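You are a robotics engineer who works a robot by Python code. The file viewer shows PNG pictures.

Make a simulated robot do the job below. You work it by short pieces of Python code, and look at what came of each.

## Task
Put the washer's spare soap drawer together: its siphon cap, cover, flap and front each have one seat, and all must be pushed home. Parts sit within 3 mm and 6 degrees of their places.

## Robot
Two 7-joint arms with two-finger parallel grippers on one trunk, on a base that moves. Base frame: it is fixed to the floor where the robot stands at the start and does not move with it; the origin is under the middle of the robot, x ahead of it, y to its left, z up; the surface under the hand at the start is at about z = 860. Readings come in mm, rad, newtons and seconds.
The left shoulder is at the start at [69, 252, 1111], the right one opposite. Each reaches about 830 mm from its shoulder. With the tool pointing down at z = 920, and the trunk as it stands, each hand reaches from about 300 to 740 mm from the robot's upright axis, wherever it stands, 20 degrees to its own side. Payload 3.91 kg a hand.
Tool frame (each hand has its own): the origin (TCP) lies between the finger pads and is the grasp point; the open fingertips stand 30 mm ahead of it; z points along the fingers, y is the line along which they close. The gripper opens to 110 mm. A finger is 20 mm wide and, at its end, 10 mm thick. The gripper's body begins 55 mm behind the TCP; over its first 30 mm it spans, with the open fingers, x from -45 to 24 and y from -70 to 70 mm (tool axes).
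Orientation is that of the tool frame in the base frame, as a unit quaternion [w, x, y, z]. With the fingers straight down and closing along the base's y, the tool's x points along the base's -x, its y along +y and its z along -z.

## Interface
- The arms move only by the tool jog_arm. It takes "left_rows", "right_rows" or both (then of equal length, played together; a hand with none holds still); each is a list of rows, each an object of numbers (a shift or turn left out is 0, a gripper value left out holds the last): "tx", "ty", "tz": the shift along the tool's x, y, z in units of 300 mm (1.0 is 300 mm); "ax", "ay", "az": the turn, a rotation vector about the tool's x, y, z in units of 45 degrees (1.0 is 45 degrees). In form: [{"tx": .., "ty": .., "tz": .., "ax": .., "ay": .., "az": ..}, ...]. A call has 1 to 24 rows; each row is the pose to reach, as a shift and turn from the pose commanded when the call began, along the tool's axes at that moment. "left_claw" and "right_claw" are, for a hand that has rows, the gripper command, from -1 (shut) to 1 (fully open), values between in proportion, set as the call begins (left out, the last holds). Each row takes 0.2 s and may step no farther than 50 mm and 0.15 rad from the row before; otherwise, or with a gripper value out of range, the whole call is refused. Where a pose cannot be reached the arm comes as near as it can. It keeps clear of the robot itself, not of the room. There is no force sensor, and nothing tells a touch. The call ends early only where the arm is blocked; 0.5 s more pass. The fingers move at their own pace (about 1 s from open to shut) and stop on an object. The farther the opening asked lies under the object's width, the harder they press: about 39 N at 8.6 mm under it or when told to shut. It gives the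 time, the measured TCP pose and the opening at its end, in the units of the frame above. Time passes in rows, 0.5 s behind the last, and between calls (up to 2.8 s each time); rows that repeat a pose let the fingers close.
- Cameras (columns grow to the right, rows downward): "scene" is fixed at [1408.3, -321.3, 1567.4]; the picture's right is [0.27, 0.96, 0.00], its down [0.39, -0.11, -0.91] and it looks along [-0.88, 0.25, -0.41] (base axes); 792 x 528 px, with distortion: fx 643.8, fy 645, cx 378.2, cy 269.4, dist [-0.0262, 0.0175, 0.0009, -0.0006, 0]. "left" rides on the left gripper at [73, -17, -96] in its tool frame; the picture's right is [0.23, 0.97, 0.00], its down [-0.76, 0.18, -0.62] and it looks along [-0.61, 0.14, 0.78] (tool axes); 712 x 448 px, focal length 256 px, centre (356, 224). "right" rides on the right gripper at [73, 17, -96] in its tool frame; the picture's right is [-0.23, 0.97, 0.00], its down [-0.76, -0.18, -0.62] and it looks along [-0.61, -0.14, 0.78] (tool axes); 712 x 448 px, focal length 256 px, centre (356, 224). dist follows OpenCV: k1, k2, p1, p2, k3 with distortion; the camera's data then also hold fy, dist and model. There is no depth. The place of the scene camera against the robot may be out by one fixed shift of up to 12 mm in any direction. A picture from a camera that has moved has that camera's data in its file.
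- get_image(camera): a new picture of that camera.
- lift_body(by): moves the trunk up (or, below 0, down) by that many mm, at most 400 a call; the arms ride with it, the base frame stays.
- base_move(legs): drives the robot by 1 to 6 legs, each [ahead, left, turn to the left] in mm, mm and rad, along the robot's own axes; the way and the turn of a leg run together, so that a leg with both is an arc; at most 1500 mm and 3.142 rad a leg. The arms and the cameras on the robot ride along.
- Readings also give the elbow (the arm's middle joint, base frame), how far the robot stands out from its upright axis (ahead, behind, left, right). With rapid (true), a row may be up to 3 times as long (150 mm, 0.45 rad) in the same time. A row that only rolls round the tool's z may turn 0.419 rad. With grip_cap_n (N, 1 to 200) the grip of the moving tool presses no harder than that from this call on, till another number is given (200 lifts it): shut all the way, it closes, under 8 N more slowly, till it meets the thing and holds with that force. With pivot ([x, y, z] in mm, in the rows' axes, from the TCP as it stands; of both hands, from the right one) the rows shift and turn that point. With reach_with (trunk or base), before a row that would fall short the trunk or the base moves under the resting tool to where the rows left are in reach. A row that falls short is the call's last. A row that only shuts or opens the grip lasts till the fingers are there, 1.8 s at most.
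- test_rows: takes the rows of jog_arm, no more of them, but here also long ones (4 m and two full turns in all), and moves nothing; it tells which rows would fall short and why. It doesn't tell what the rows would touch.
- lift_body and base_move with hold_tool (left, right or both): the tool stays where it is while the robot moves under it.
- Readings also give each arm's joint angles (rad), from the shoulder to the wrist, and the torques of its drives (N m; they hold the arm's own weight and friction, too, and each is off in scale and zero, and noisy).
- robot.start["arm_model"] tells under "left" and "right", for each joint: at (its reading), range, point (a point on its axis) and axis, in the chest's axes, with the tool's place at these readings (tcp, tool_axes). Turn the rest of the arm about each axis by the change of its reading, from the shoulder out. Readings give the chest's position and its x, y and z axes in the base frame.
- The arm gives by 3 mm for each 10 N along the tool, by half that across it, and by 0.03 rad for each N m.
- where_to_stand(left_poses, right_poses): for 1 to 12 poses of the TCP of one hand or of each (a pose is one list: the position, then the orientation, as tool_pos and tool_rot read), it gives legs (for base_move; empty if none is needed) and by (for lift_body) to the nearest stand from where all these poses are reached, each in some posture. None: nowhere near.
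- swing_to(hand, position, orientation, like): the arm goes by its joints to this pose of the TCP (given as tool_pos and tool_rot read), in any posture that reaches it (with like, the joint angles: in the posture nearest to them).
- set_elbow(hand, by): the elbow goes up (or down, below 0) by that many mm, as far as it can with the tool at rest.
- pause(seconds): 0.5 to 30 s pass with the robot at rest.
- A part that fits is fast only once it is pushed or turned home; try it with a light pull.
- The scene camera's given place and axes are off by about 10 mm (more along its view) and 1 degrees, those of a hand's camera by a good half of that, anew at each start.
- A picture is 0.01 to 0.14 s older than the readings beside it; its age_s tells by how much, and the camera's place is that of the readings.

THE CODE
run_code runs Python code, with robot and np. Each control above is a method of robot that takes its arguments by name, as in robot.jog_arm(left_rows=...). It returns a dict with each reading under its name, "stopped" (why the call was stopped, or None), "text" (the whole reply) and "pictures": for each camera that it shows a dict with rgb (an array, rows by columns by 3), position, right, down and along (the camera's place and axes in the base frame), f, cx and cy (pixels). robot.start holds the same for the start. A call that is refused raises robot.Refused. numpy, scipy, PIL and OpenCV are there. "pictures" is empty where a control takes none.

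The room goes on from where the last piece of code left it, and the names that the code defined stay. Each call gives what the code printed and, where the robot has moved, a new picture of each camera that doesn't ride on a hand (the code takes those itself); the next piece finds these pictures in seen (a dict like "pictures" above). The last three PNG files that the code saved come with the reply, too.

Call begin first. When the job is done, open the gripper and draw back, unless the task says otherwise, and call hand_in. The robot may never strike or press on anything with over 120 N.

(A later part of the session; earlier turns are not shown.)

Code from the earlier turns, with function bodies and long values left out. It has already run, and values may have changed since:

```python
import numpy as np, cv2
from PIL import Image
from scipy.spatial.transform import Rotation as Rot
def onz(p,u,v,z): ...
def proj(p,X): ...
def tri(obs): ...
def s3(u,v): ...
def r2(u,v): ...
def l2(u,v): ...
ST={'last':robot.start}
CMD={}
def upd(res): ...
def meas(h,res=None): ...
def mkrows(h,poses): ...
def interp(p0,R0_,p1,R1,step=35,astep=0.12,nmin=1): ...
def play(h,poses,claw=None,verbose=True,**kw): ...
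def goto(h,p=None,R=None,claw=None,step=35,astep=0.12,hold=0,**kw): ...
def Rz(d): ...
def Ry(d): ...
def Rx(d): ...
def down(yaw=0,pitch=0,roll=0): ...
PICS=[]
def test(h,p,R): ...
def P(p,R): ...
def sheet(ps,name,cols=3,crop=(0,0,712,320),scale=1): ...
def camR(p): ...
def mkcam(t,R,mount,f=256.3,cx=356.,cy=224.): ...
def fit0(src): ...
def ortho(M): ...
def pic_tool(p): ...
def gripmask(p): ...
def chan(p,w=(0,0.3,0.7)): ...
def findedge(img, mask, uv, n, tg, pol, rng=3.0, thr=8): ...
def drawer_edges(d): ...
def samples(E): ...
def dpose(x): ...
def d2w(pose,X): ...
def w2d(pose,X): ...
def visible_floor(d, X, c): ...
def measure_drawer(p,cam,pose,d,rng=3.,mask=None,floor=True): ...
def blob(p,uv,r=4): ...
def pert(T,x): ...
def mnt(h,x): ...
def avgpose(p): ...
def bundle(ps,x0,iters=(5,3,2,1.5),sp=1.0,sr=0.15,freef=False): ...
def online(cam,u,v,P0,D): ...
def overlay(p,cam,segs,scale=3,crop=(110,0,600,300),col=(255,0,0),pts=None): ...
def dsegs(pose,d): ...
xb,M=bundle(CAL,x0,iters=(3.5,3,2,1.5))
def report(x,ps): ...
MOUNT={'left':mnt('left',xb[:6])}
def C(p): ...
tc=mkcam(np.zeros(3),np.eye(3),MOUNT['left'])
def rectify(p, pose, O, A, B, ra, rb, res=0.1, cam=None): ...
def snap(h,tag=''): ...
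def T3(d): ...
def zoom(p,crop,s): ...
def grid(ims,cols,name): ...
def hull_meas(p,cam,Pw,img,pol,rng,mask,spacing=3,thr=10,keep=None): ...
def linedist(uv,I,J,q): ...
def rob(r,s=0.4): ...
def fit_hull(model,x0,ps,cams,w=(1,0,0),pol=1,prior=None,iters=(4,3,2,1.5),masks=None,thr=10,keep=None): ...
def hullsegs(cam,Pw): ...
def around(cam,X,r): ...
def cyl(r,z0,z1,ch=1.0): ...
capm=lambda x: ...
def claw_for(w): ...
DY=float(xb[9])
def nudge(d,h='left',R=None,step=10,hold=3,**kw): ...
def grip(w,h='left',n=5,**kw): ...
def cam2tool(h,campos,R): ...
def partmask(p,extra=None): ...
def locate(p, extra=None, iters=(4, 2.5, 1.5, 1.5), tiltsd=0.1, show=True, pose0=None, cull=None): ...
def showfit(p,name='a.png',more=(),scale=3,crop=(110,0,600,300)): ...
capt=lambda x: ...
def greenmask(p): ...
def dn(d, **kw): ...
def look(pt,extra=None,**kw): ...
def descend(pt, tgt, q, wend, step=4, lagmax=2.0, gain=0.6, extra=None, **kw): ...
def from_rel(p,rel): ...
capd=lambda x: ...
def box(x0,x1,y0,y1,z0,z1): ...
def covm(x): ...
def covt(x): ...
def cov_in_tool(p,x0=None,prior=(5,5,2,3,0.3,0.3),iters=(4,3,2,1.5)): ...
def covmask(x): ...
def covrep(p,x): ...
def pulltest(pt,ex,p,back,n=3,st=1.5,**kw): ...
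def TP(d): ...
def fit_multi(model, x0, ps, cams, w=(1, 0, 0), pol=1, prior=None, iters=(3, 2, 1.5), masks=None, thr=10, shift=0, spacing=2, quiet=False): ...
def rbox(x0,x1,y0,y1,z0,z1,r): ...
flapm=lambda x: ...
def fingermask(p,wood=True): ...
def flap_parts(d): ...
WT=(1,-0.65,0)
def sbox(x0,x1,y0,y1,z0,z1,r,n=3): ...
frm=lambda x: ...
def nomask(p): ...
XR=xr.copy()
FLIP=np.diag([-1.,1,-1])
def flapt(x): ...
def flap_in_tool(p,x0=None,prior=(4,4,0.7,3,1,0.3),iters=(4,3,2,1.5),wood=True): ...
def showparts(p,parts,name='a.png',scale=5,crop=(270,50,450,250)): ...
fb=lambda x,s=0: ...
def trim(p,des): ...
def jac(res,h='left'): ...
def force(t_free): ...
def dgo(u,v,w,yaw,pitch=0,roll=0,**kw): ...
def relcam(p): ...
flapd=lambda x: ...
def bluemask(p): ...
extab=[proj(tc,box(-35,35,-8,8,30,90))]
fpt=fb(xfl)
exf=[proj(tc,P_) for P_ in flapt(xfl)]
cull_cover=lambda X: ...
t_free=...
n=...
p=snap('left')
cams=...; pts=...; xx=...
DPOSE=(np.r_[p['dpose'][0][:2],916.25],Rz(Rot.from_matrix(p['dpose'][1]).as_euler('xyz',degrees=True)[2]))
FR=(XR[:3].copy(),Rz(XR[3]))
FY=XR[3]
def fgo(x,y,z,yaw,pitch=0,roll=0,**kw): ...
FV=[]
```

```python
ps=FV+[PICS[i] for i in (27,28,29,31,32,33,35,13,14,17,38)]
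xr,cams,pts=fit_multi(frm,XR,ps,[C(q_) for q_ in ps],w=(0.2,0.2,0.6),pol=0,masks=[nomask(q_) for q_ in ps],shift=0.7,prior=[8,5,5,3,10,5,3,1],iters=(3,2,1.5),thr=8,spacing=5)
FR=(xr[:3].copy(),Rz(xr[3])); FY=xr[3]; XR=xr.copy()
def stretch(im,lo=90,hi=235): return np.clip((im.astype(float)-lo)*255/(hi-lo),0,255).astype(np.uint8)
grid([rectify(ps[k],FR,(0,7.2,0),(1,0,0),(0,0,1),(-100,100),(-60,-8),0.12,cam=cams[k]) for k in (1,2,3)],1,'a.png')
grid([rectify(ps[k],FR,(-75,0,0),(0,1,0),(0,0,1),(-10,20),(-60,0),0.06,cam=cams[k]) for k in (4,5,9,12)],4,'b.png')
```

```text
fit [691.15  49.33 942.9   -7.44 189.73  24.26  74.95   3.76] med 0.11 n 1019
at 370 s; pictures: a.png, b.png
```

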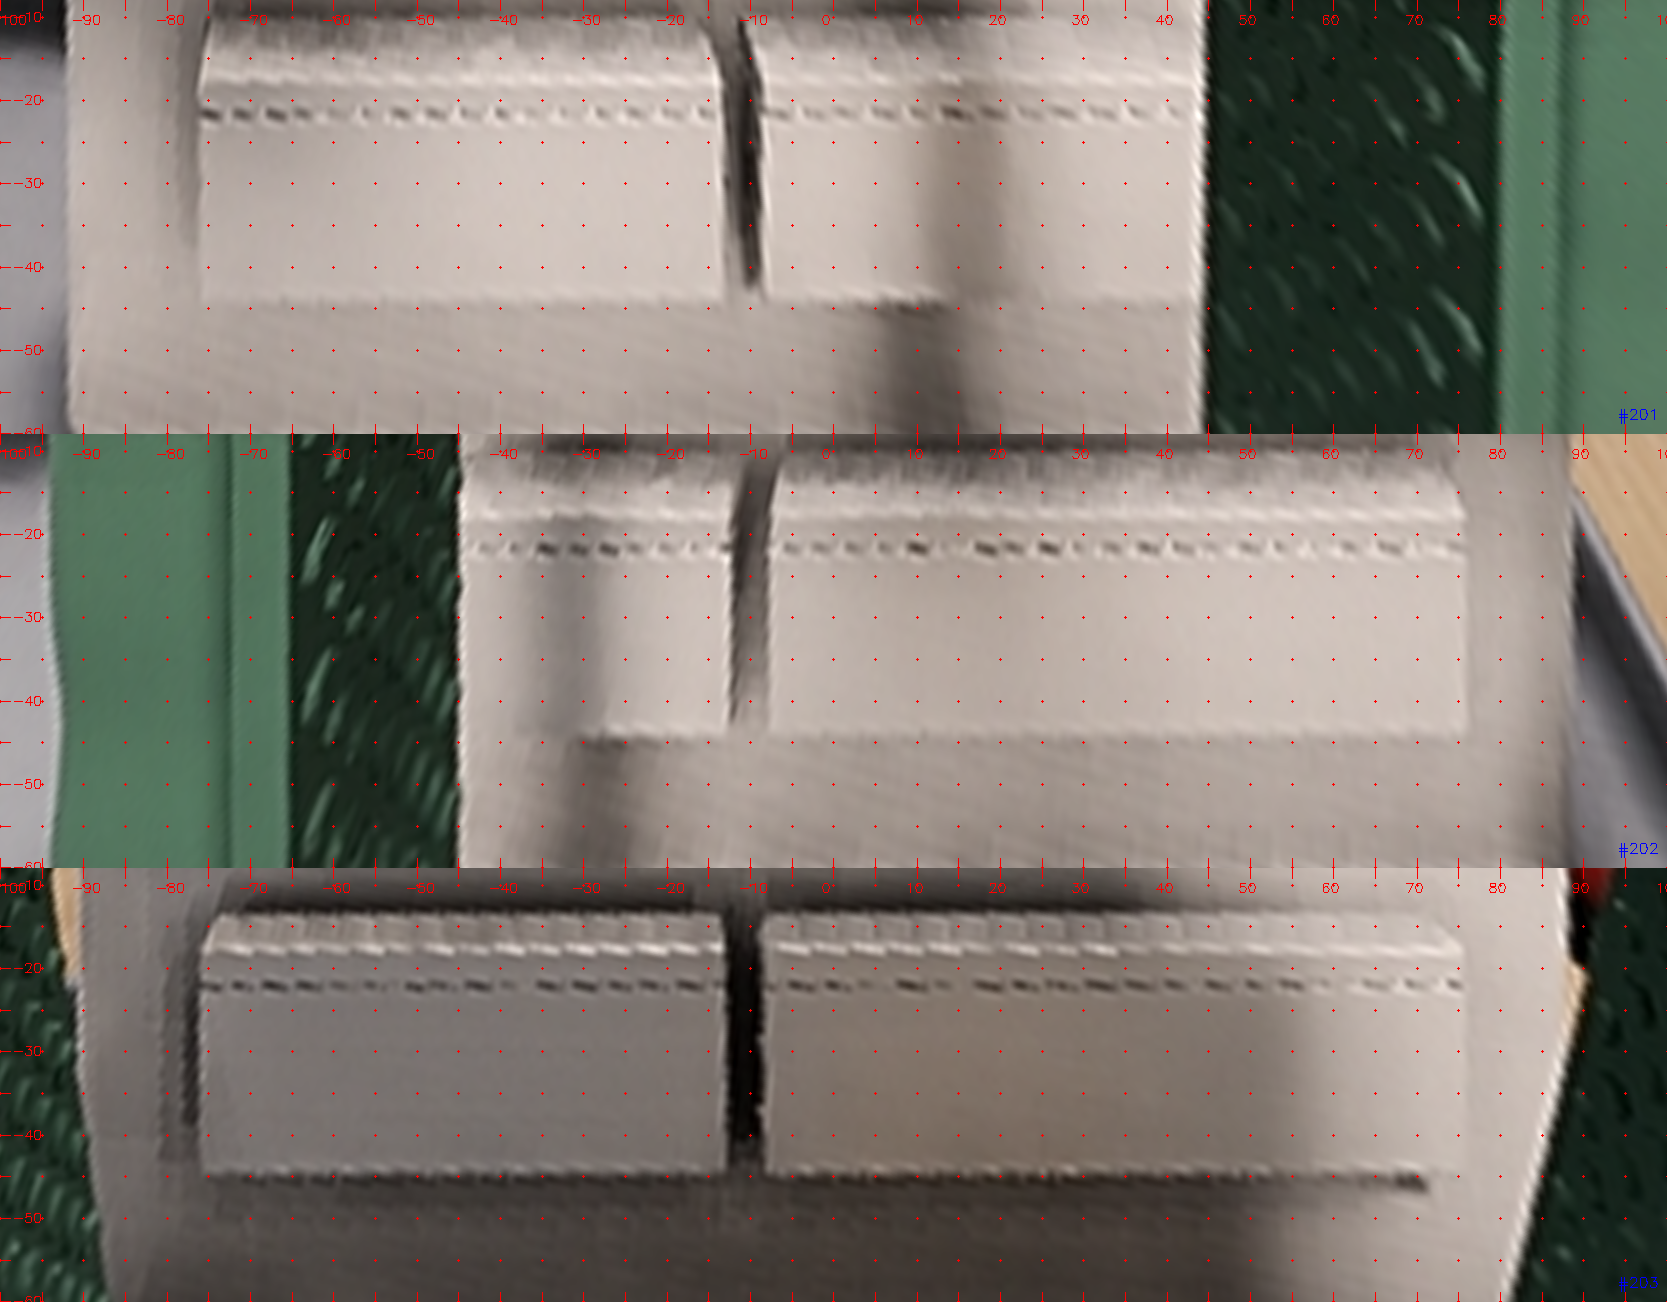

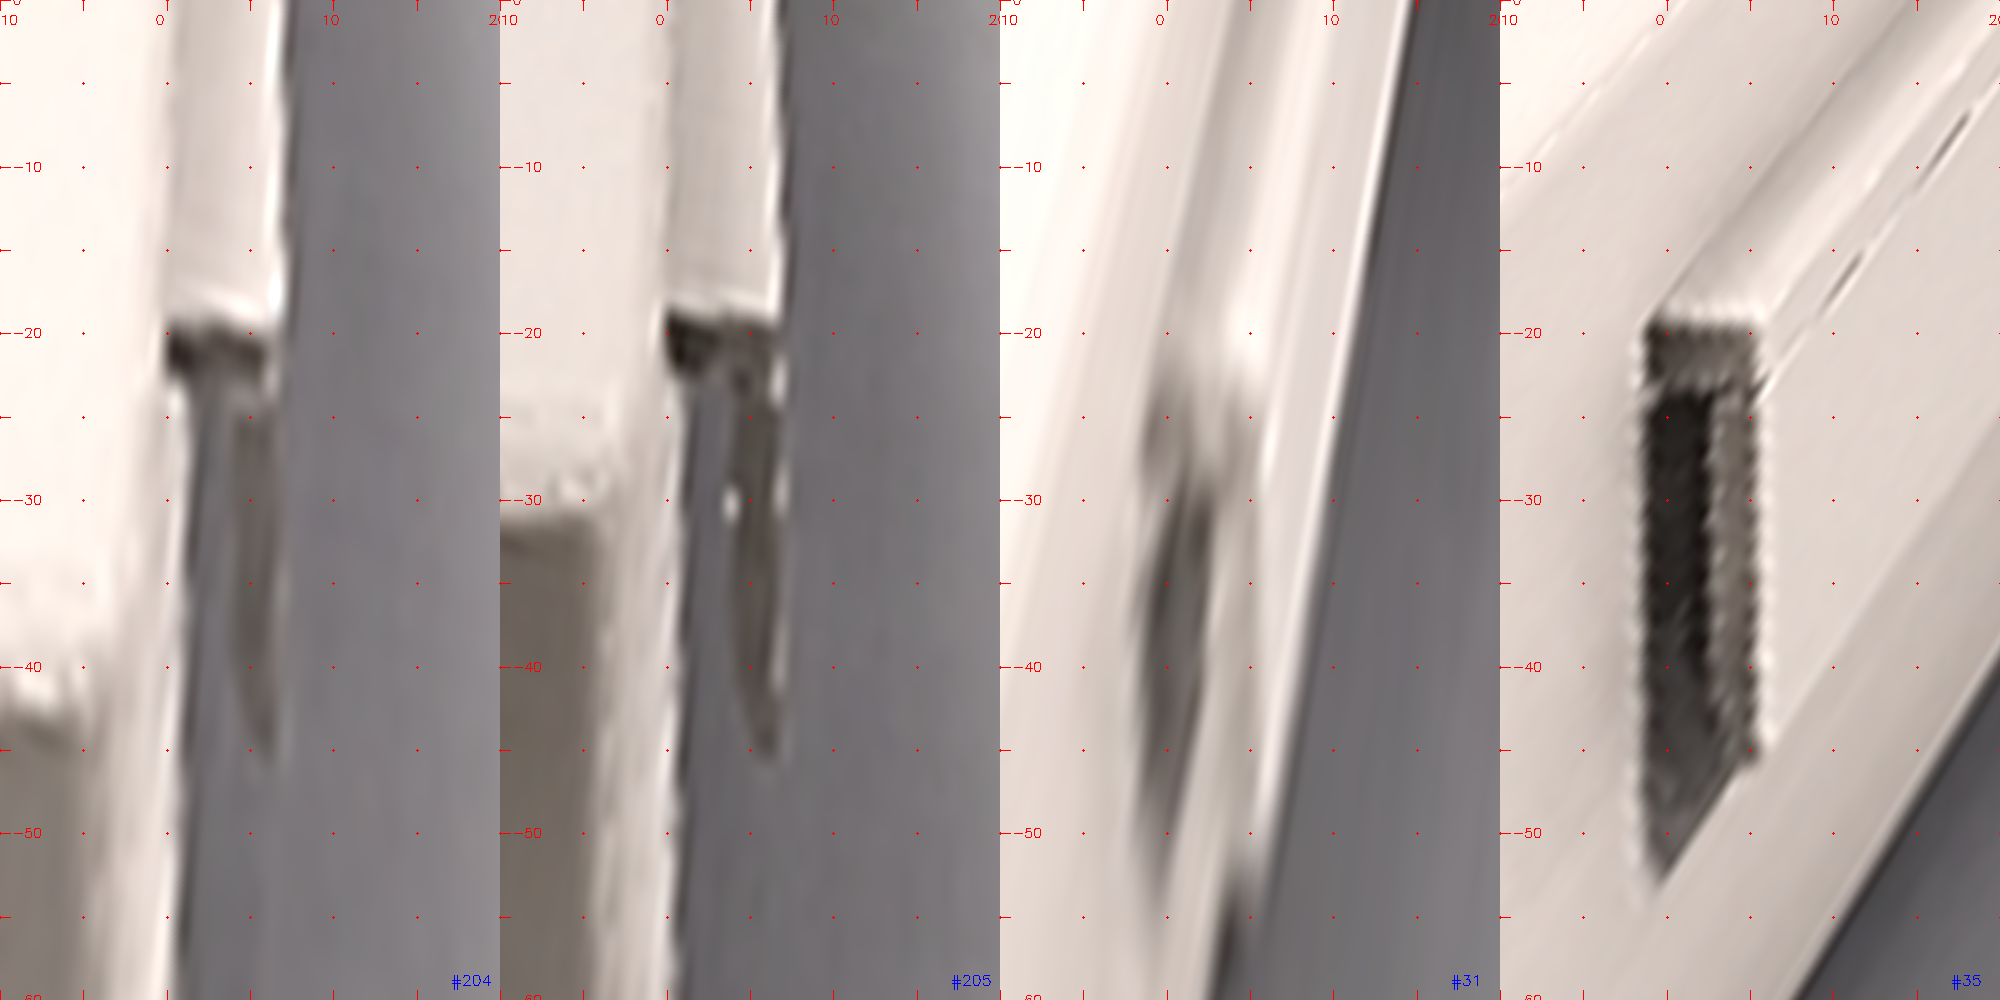

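```python
FL_,FT_,FH_,FRr=[float(v) for v in XR[4:8]]
body=sbox(-FL_/2,FL_/2,-FT_,0,-FH_,0,FRr,2)
hookA=box(-76,-13,0,6.7,-44.5,-18.5); hookB=box(-8,76,0,6.7,-44.5,-18.5)
def frR(x): return Rot.from_euler('zxy',x[3:6],degrees=True).as_matrix()@FLIP
def frt(x): return [P_@frR(x).T+x[:3] for P_ in (body,hookA,hookB)]
def frpt(x,P_): return frR(x)@np.array(P_,float)+x[:3]
def front_in_tool(p,x0=None,prior=(3,3,1,2,0.5,0.3),iters=(4,3,2,1.5),pol=-1):
    T=avgpose(p)
    if x0 is None: x0=np.r_[T[1].T@(FR[0]-T[0]),0,0,0]
    x,_,pts=fit_multi(frt,x0,[p],[tc],w=(0.1,0.2,0.7),pol=pol,masks=[nomask(p)],prior=prior,iters=iters,thr=8); p['pts']=pts[0]
    return x
fgo(-100,20,70,0,claw=claw_for(50),step=20)
fgo(-27,-12.1,70,0,step=25)
fgo(-27,-12.1,45,0,hold=3,step=8)
p=snap('left'); x=front_in_tool(p); showparts(p,frt(x),scale=4,crop=(250,0,470,290))
```

```text
left at [ 594.6   84.8 1012.6] err [ 0.02  2.69 -0.3 ] rot err deg [ 0.12  0.11 -0.02] grip 64.5
left at [ 662.6   39.  1014.3] err [-0.21 -1.83  1.4 ] rot err deg [ 0.24  0.21 -0.02] grip 49.5
left at [663.1  37.6 988.2] err [ 0.29 -3.23  0.3 ] rot err deg [ 0.12  0.11 -0.02] grip 49.5
fit [-26.69  14.25  44.75   0.05  -0.3   -0.05] med 0.12 n 263
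at 374 s; pictures: scene, a.png
```

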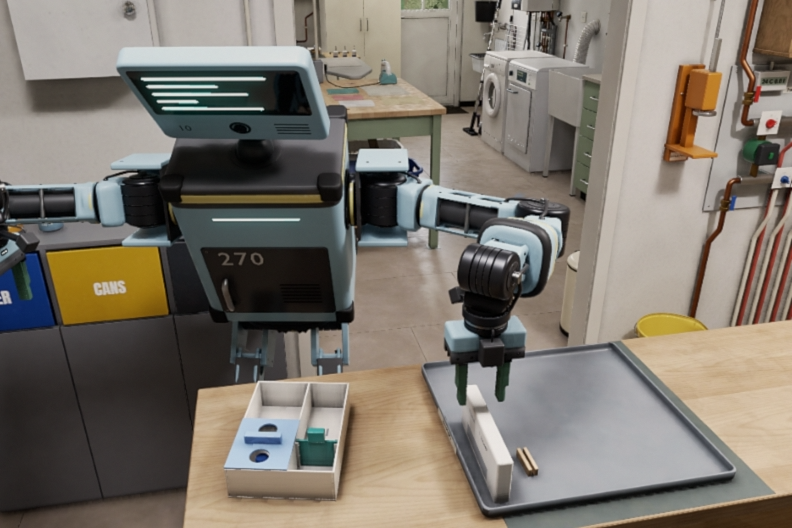

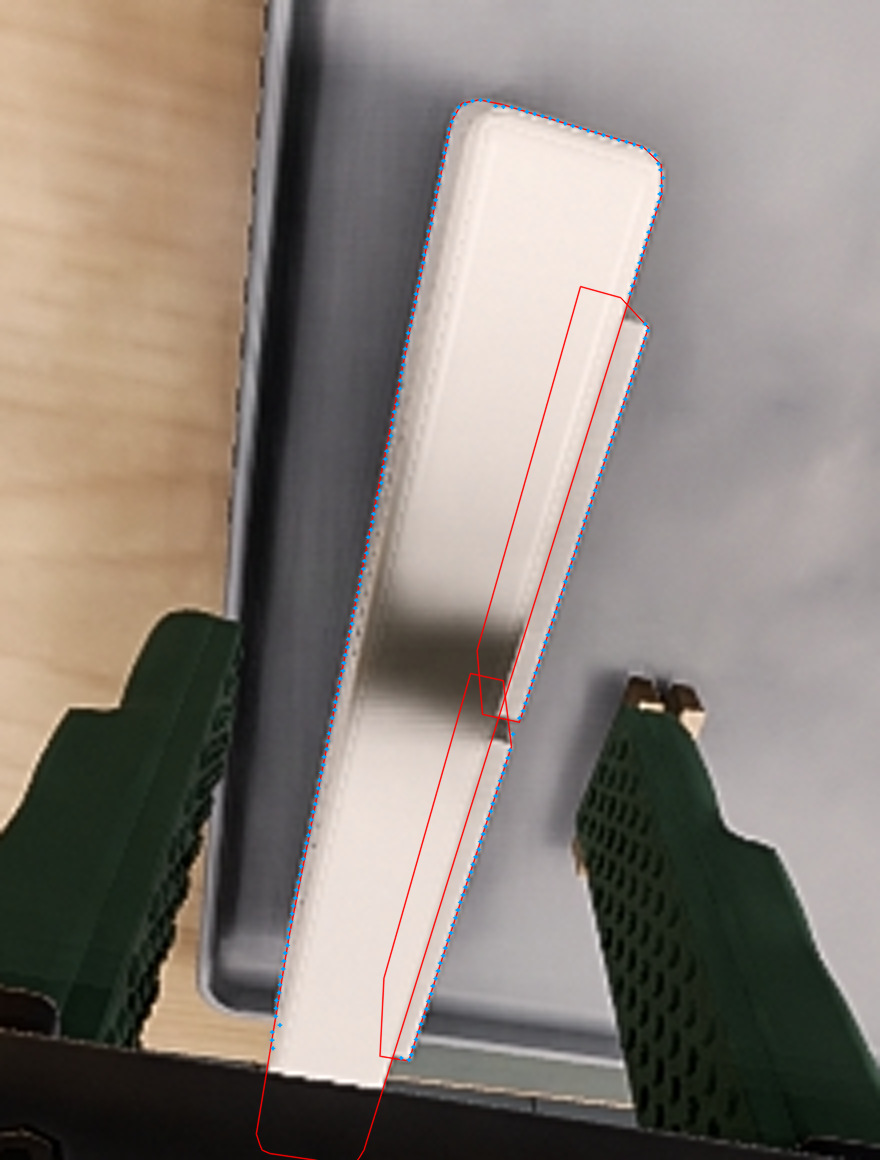

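```python
T=avgpose(p); nudge(T[1]@np.r_[0,(x[1]-12.13)*0.7,x[2]-17],step=6)
p=snap('left'); x=front_in_tool(p,np.r_[x[0],12.13,17,x[3:]],prior=(3,3,2,1,0.5,0.3))
for i in range(3):
    if abs(x[1]-12.13)<0.6 and abs(x[2]-14.8)<1: break
    T=avgpose(p); d=np.r_[0,(x[1]-12.13)*0.7,(x[2]-14.8)*0.8]; nudge(T[1]@d,step=2,verbose=False)
    p=snap('left'); x=front_in_tool(p,np.r_[x[:3]-d,x[3:]],prior=(3,3,2,1,0.5,0.3))
showparts(p,frt(x),scale=4,crop=(250,0,470,290))
```

```text
left at [660.9  41.3 961.5] err [-2.03 -1.02  1.34] rot err deg [ 0.12  0.11 -0.02] grip 49.5
fit [-28.88   9.88  16.86   0.07  -0.54  -0.03] med 0.1 n 241
fit [-28.23  11.39  14.27   0.07  -0.56  -0.02] med 0.1 n 243
fit [-28.45  12.28  14.97   0.05  -0.63   0.01] med 0.09 n 241
at 377 s; pictures: scene, a.png
```

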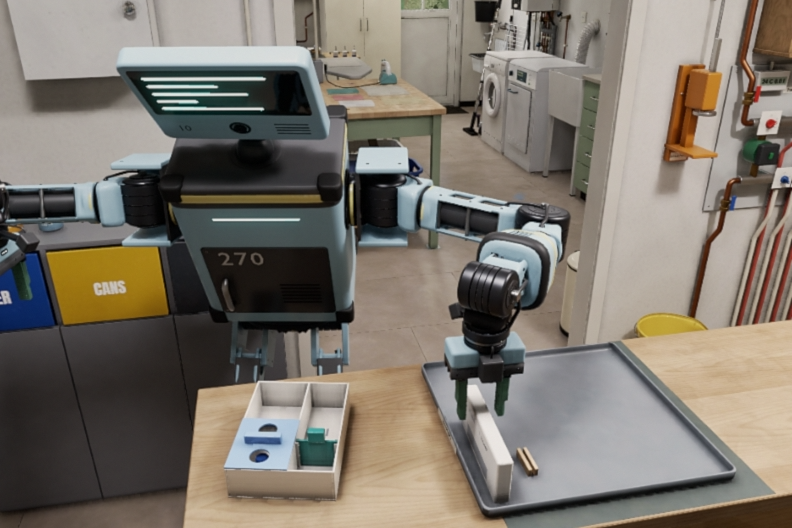

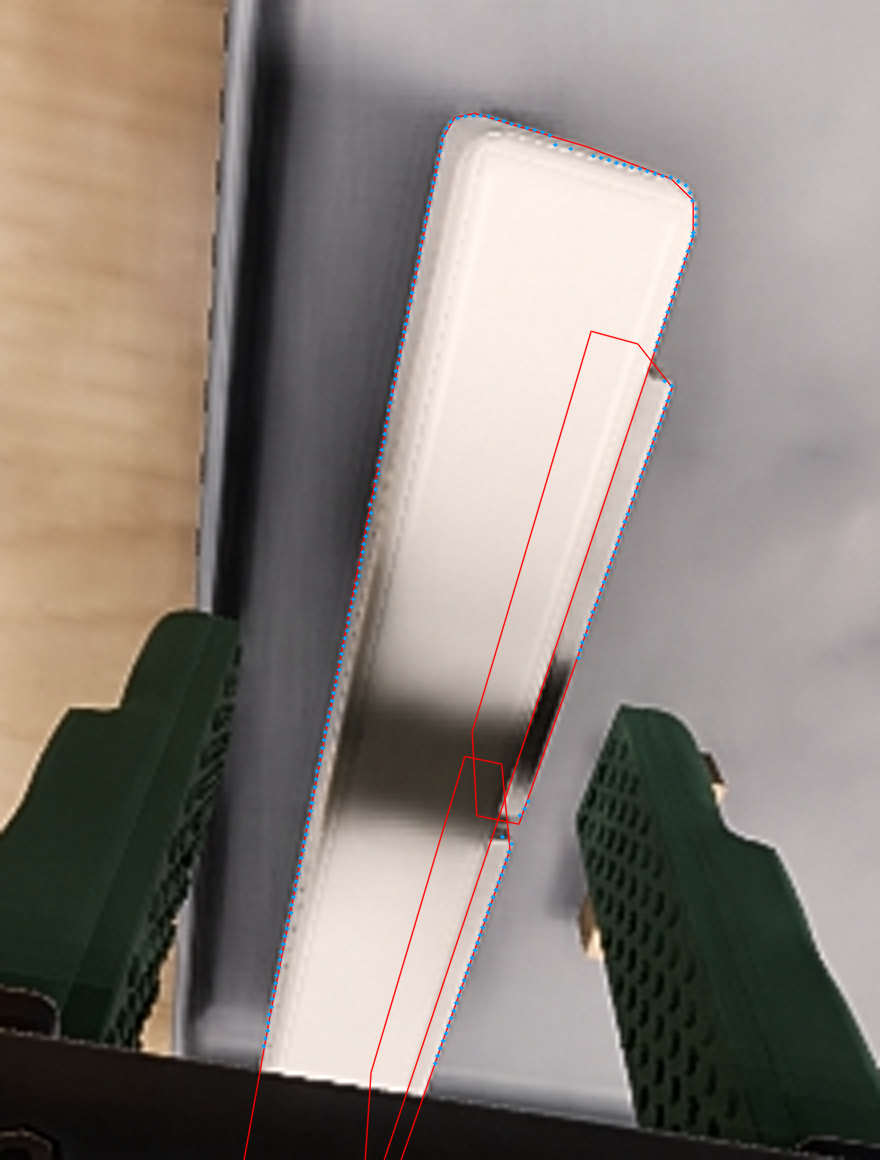

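```python
xpre=x.copy()
grip(31,n=3); grip(0,n=6,grip_cap_n=200)
p=snap('left'); x=front_in_tool(p,xpre,prior=(3,3,0.7,1,0.5,0.5),iters=(2,1.5))
nudge([0,0,10],step=2.5,hold=3)
p=snap('left'); x=front_in_tool(p,xpre,prior=(3,3,0.7,1,1,2),iters=(3,2,1.5))
showparts(p,frt(x),scale=4,crop=(250,0,470,290))
```

```text
left at [659.9  40.5 960.5] err [-2.76  0.25  1.57] rot err deg [ 0.12  0.11 -0.02] grip 31.7
left at [661.2  40.1 959.1] err [-1.46 -0.15  0.17] rot err deg [ 0.12  0.11 -0.02] grip 23.3
fit [-28.37  11.6   14.9   -0.01  -1.24   0.14] med 0.09 n 177
left at [662.3  40.7 969.1] err [-0.36  0.45  0.17] rot err deg [ 0.13  0.22 -0.02] grip 23.3
fit [-28.36  11.58  14.82  -0.01  -1.23   0.15] med 0.09 n 175
at 382 s; pictures: scene, a.png
```

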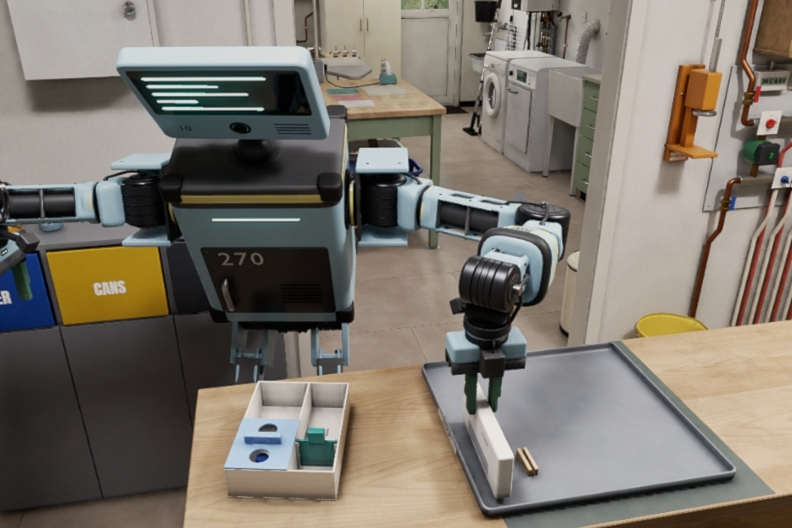

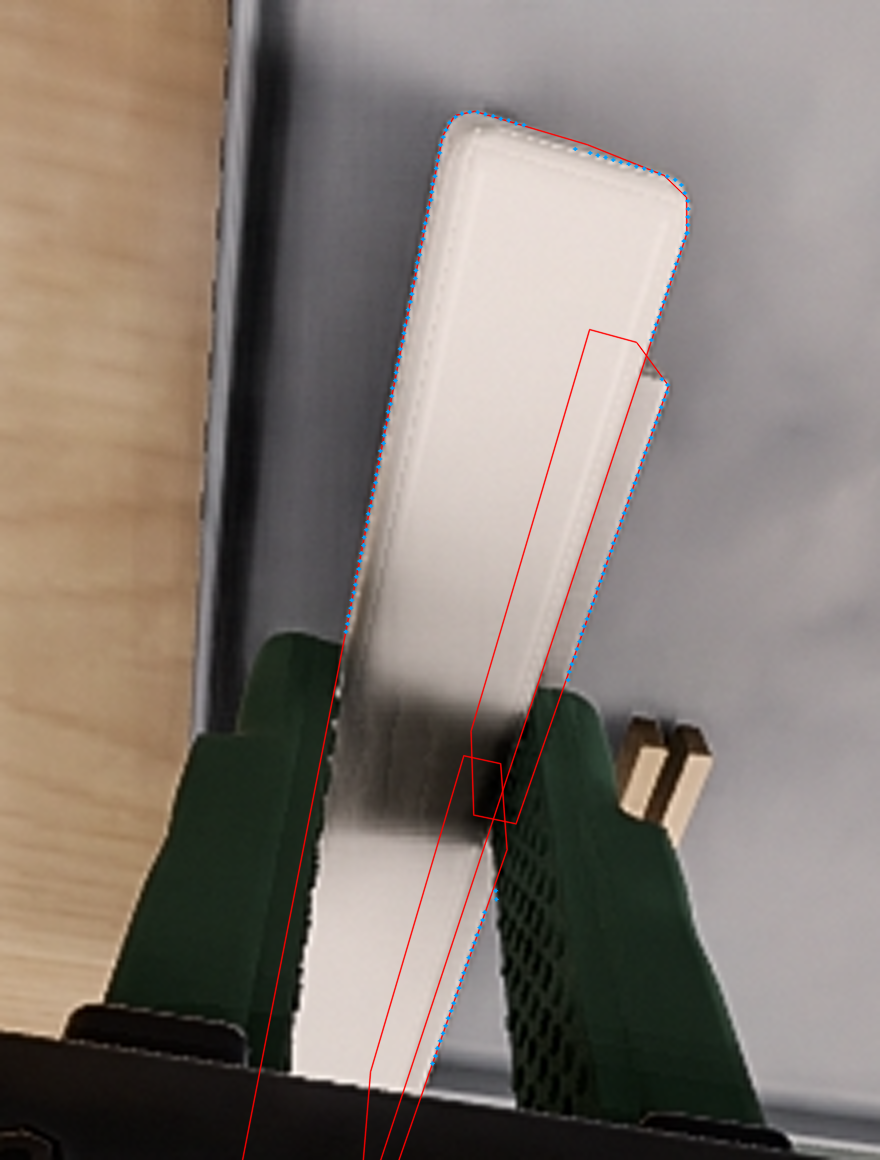

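```python
xfr=x.copy()
goto('left',CMD['left'][0]*[1,1,0]+[0,0,1050],step=15)
def tcp_for(u,v,w): return d2w(DPOSE,[u-xfr[1],v-xfr[0],w+xfr[2]])[0]
print(test('left',tcp_for(-12,80,118),down(DY-90)),test('left',tcp_for(-1,80,10),down(DY-90)))
DY=Rot.from_matrix(DPOSE[1]).as_euler('xyz',degrees=True)[2]; print(DY)
goto('left',tcp_for(-12,80,118),down(DY-90),step=25,astep=0.08)
goto('left',tcp_for(-12,80,86),down(DY-90),step=8,hold=3)
exr=[proj(tc,P_) for P_ in frt(xfr)]
fro=xfr[:3].copy()
p,q=look(fro,exr,cull=cull_cover)
x=front_in_tool(p,xfr,prior=(3,3,0.7,1,1,2),iters=(2,1.5))
showfit(p,scale=2.5,crop=(100,0,712,320))
```

```text
left at [ 664.6   42.6 1050. ] err [1.94 2.35 0.  ] rot err deg [ 0.13  0.22 -0.02] grip 23.3
every row is in reach every row is in reach
-18.559591375741494
left at [ 460.4 -174.7 1047.8] err [-0.49  1.   -1.27] rot err deg [0.09 0.07 0.07] grip 23.3
left at [ 460.4 -174.5 1016.8] err [-0.49  1.2  -0.27] rot err deg [0.09 0.07 0.17] grip 23.3
#212 drawer shift [-0.4   0.79 -0.28] [-0.  0. -0.] n 61 med px 0.13 | tool in drawer [-22.63 107.54 101.54] rot [ -0.16   0.11 -89.81]
   point in drawer [-11.    79.25  86.64] | read - cmd (drawer axes) [ 0.32 -0.2   0.45] torques [14.02, -1.3, 7.88, -1.73, -0.17, -0.19, -0.1]
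fit [-27.74  11.7   16.49  -0.15  -1.25  -0.3 ] med 0.15 n 155
at 390 s; pictures: scene, a.png
```

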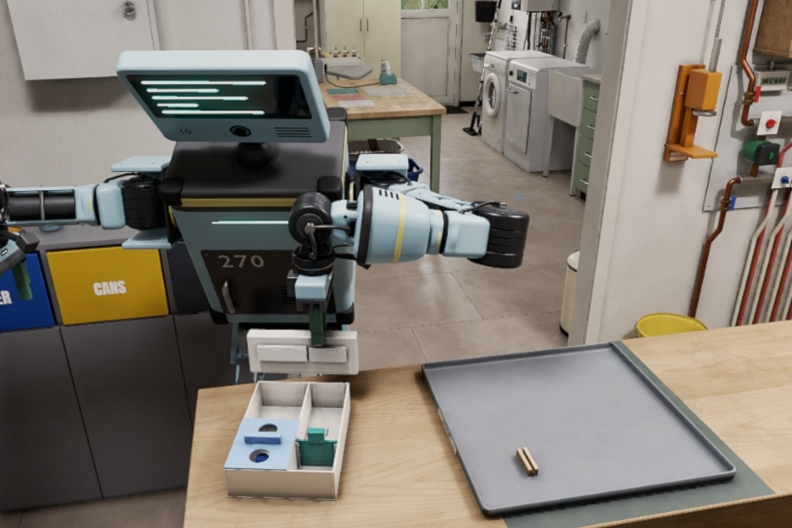

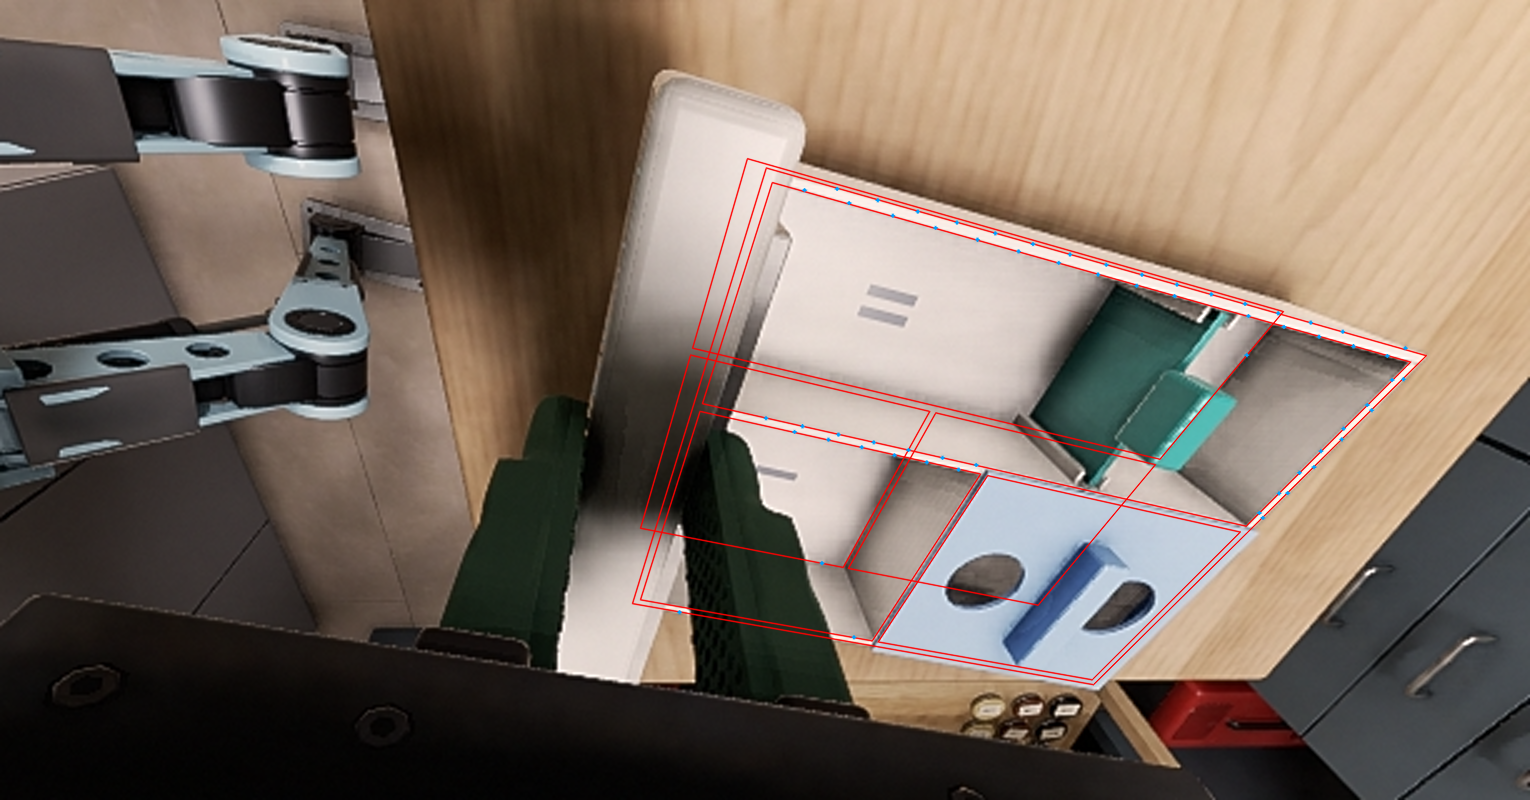

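```python
D0=dpose(xb[6:10])
def rect(x): return box(x[0]-x[2]/2,x[0]+x[2]/2,x[1]-x[3]/2,x[1]+x[3]/2,x[4],x[4]+0.01)
cs=[PICS[i] for i in (11,13,14,19,21,22,23,24,25,17)]
cms=[mkcam(w2d(D0,q_['fit'][0])[0],D0[1].T@q_['fit'][1],MOUNT['left']) for q_ in cs]
MARKS=[]
uv=(300,68/4)
print(w2d(D0,onz(C(PICS[21]),200+415/4,646/4,916.25-51.5)))
for c0 in ([69,128.2],[69,120.5],w2d(D0,onz(C(PICS[21]),200+415/4,646/4,916.25-51.5))[0][:2]):
    xm,_,_=fit_multi(lambda x:[rect(x)],[c0[0],c0[1],18,4,-51.5],cs,cms,w=(.33,.33,.33),pol=1,prior=[3,3,3,1,2],iters=(2,1.5,1.2),thr=8,spacing=1.5); MARKS.append(xm)
grid([zoom(PICS[211],(330,0,470,200),5),zoom(PICS[212],(330,0,470,200),5)],2,'a.png')
```

```text
[[ 55.4   45.61 -51.5 ]]
fit [ 69.93 128.24  19.41   3.95 -51.32] med 0.08 n 343
fit [ 69.9  120.44  19.45   3.97 -51.38] med 0.08 n 342
fit [ 54.87  46.09  19.36   3.75 -51.63] med 0.09 n 287
at 390 s; pictures: a.png
```

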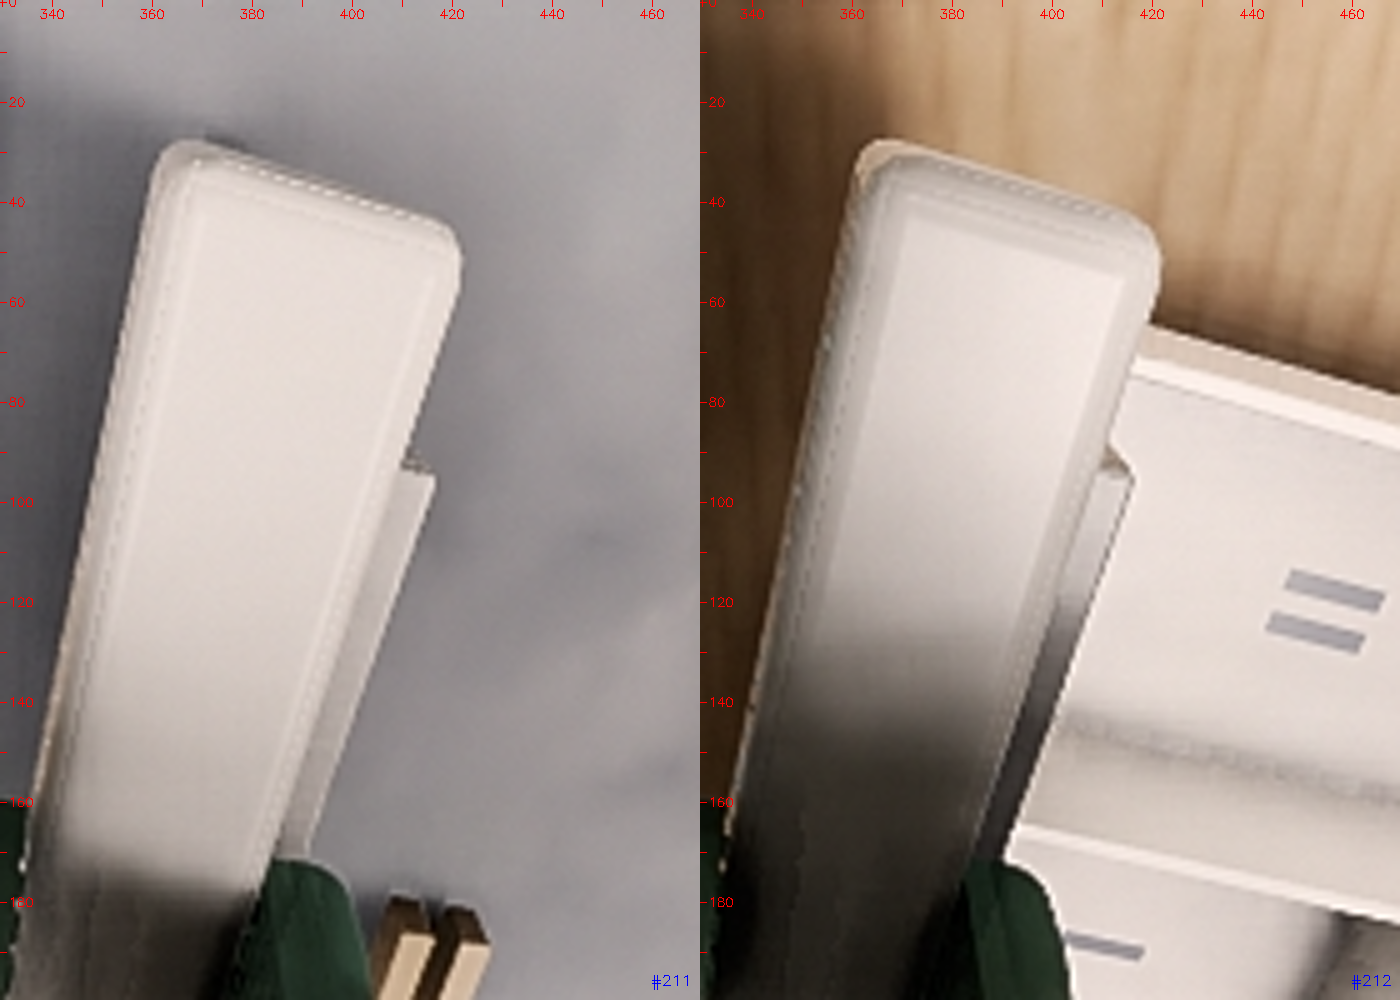

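```python
_de=drawer_edges
def drawer_edges(d):
    E=_de(d)
    for m in MARKS:
        u0,u1,v0,v1,w=m[0]-m[2]/2,m[0]+m[2]/2,m[1]-m[3]/2,m[1]+m[3]/2,m[4]
        for a,b,br,n in [((u0,v0+1,w),(u0,v1-1,w),(-1,0,0),3),((u1,v0+1,w),(u1,v1-1,w),(1,0,0),3),((u0,v0,w),(u1,v0,w),(0,-1,0),3),((u0,v1,w),(u1,v1,w),(0,1,0),3)]:
            E.append((np.array(a,float),np.array(b,float),np.array(br,float),1,n))
    return E
def frrep(p):
    f=lambda P_: d2w(p['rel'],frpt(xfr,P_))[0]
    print('   back face bottom ends',f([-90,0,-72]),f([90,0,-72]),'| hook tips',f([-76,6.2,-44.5]),f([76,6.2,-44.5]),'| slot',f([-10.5,5,-44.5]))
hk=frpt(xfr,[0,0,-44.5])   # on the back face, level with the hook's tip
locate(p,exr,cull=cull_cover); frrep(p); q=d2w(p['rel'],hk)[0]
tgt=np.array([-6,80,20.])
dn((tgt-q)*[0.8,0.6,1],verbose=False,step=4); p,q=look(hk,exr,cull=cull_cover); frrep(p)
tgt=np.array([-5,80,4.])
dn((tgt-q)*[0.7,0.6,1],verbose=False,step=3); p,q=look(hk,exr,cull=cull_cover); frrep(p)
showfit(p,scale=2.5,crop=(100,0,712,320))
```

```text
#212 drawer shift [-0.28  0.74 -0.33] [-0.01  0.02  0.01] n 93 med px 0.09 | tool in drawer [-22.78 107.55 101.57] rot [ -0.15   0.12 -89.82]
   back face bottom ends [-10.09 169.6   15.1 ] [ -9.5  -10.4   14.25] | hook tips [ -4.37 155.49  42.65] [-3.87  3.49 41.93] | slot [-5.35 89.98 42.32]
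#213 drawer shift [-0.84  0.18  0.04] [ 0.01 -0.03 -0.01] n 91 med px 0.12 | tool in drawer [-19.16 107.37  79.38] rot [ -0.06   0.16 -89.81]
   point in drawer [-6.6  79.33 19.99] | read - cmd (drawer axes) [ 0.07 -1.41  0.72] torques [13.41, -0.91, 8.06, -1.23, -0.2, -0.21, -0.07]
   back face bottom ends [ -6.35 169.47  -7.03] [ -5.72 -10.53  -7.98] | hook tips [ -0.66 155.34  20.52] [-0.13  3.35 19.71] | slot [-1.63 89.84 20.15]
#214 drawer shift [-0.81 -0.09 -0.48] [-0.01 -0.01  0.05] n 83 med px 0.10 | tool in drawer [-18.76 108.05  63.41] rot [ -0.12   0.07 -89.85]
   point in drawer [-6.28 79.91  4.04] | read - cmd (drawer axes) [-0.52 -1.48  0.24] torques [14.23, -1.12, 8.18, -1.07, -0.17, -0.2, -0.09]
   back face bottom ends [ -6.   170.01 -23.12] [ -5.5   -9.99 -23.79] | hook tips [ -0.29 155.92   4.45] [0.13 3.92 3.87] | slot [-1.31 90.42  4.18]
at 394 s; pictures: scene, a.png
```

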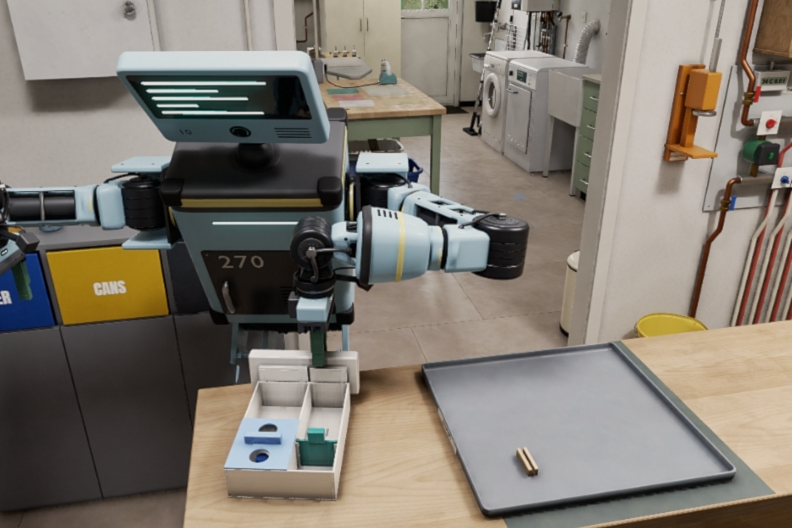

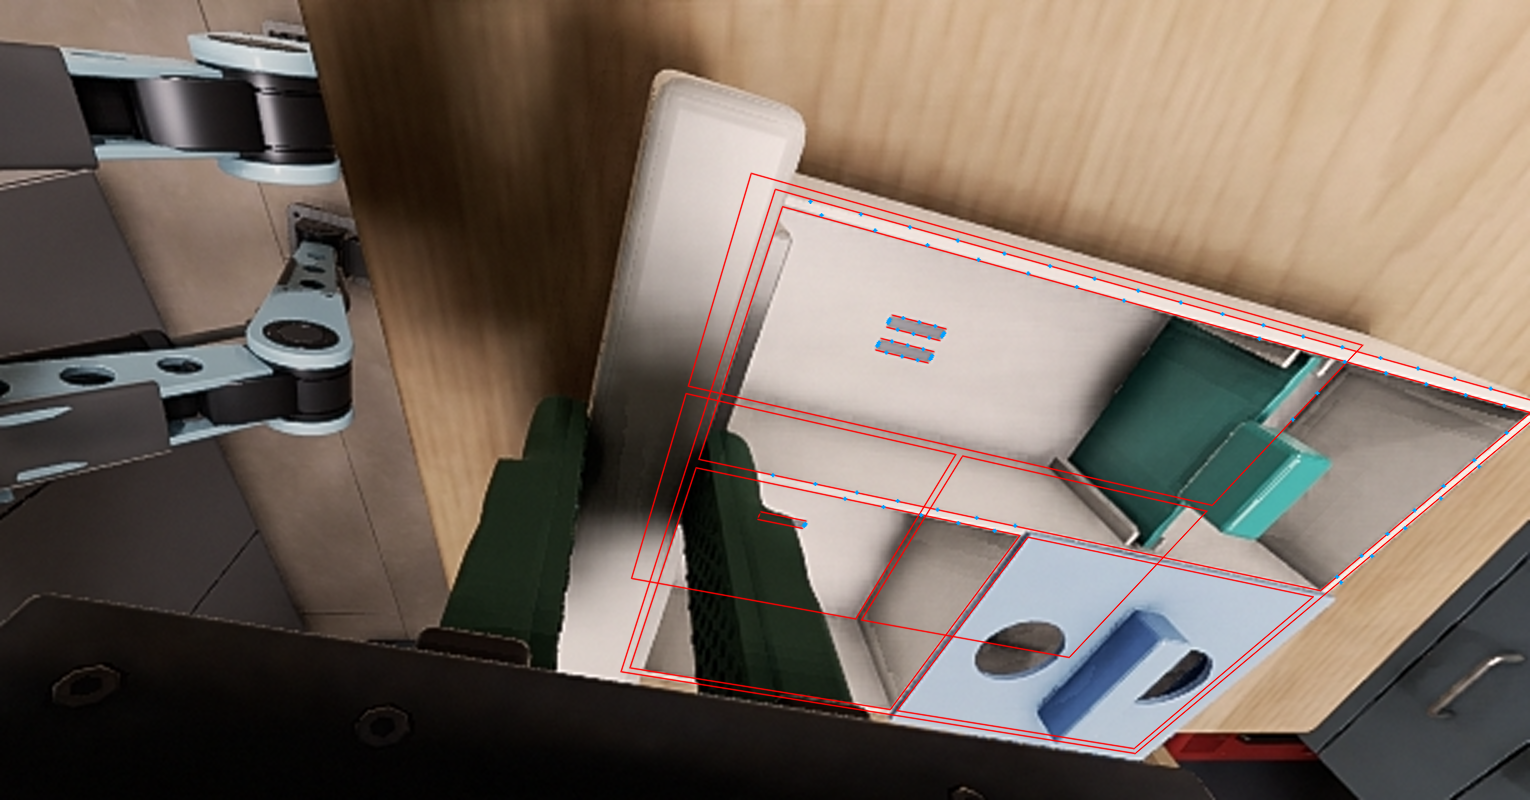

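```python
tgt=np.array([-1.3,80,3.5])
dn((tgt-q)*[0.8,0.5,0.5],verbose=False,step=1.5); p,q=look(hk,exr,cull=cull_cover); frrep(p)
for i in range(3):
    if np.abs(tgt-q)[:2].max()<0.55: break
    dn((tgt-q)*[0.6,0.6,0.3],verbose=False); p,q=look(hk,exr,cull=cull_cover)
frrep(p); t_free=np.array(ST['last']['left_joint torques'])
tgt=np.array([-1.1,80,3.5])
p,q=descend(hk,tgt,q,-8,step=2.5,lagmax=2.0,gain=0.4,extra=exr,cull=cull_cover); frrep(p)
showfit(p,scale=2.5,crop=(100,0,712,320))
```

```text
#215 drawer shift [-0.37  0.92 -0.03] [-0.01 -0.02  0.02] n 80 med px 0.11 | tool in drawer [-14.04 107.55  62.43] rot [ -0.09   0.07 -89.83]
   point in drawer [-1.52 79.41  3.07] | read - cmd (drawer axes) [ 0.31 -0.87 -0.03] torques [14.04, -1.39, 8.1, -0.49, -0.16, -0.19, -0.06]
   back face bottom ends [ -1.26 169.51 -24.09] [ -0.68 -10.49 -24.76] | hook tips [  4.44 155.42   3.48] [4.93 3.43 2.91] | slot [ 3.45 89.92  3.21]
#216 drawer shift [-1.35  0.73  0.25] [-0.   -0.02 -0.02] n 80 med px 0.11 | tool in drawer [-14.11 108.52  62.04] rot [ -0.1    0.09 -89.82]
   point in drawer [-1.59 80.4   2.66] | read - cmd (drawer axes) [-0.74 -0.68 -0.26] torques [13.98, -1.17, 8.15, -0.63, -0.18, -0.17, -0.07]
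   back face bottom ends [ -1.33 170.52 -24.45] [ -0.75  -9.48 -25.21] | hook tips [  4.36 156.42   3.11] [4.86 4.42 2.47] | slot [ 3.38 90.92  2.81]
#217 drawer shift [-0.71  0.72  0.14] [-0.   -0.01  0.01] n 79 med px 0.10 | tool in drawer [-13.97 108.46  60.34] rot [ -0.11   0.12 -89.81]
   point in drawer [-1.46 80.38  0.95] | read - cmd (drawer axes) [-0.18 -0.42  0.45] torques [13.92, -0.86, 7.91, -0.8, -0.19, -0.1, -0.09]
   lag 0.78
#218 drawer shift [-0.63  1.11 -0.22] [0.   0.   0.13] n 77 med px 0.12 | tool in drawer [-13.82 107.7   58.69] rot [ -0.16   0.11 -89.84]
   point in drawer [-1.38 79.6  -0.71] | read - cmd (drawer axes) [-0.28 -0.9   0.95] torques [13.46, -0.62, 7.88, -0.33, -0.25, -0.1, -0.11]
   lag 1.62
#219 drawer shift [-1.06  0.71  0.05] [ 0.01 -0.02 -0.01] n 74 med px 0.12 | tool in drawer [-13.48 107.61  55.36] rot [ -0.05   0.19 -89.87]
   point in drawer [-0.93 79.59 -4.05] | read - cmd (drawer axes) [-0.27 -1.38  0.37] torques [13.77, -0.7, 8.35, -0.41, -0.04, -0.16, -0.05]
   lag 0.78
#220 drawer shift [0.1  1.24 0.04] [ 0.01 -0.01  0.07] n 73 med px 0.12 | tool in drawer [-13.21 107.85  52.39] rot [ -0.14   0.15 -89.84]
   point in drawer [-0.74 79.8  -7.02] | read - cmd (drawer axes) [ 0.96 -0.6  -0.11] torques [14.02, -0.85, 8.1, -0.54, -0.22, -0.17, -0.12]
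   lag 0.31
#221 drawer shift [0.07 0.5  0.01] [ 0.01 -0.02  0.08] n 74 med px 0.14 | tool in drawer [-13.22 108.87  50.84] rot [ -0.14   0.14 -89.84]
   point in drawer [-0.75 80.79 -8.56] | read - cmd (drawer axes) [ 1.29 -0.4  -0.71] torques [13.82, -0.69, 8.44, -0.47, -0.16, -0.19, -0.12]
   lag -0.25
   back face bottom ends [ -0.5  170.93 -35.61] [  0.05  -9.07 -36.5 ] | hook tips [  5.22 156.81  -8.07] [ 5.68  4.81 -8.82] | slot [ 4.22 91.31 -8.41]
at 400 s; pictures: scene, a.png
```

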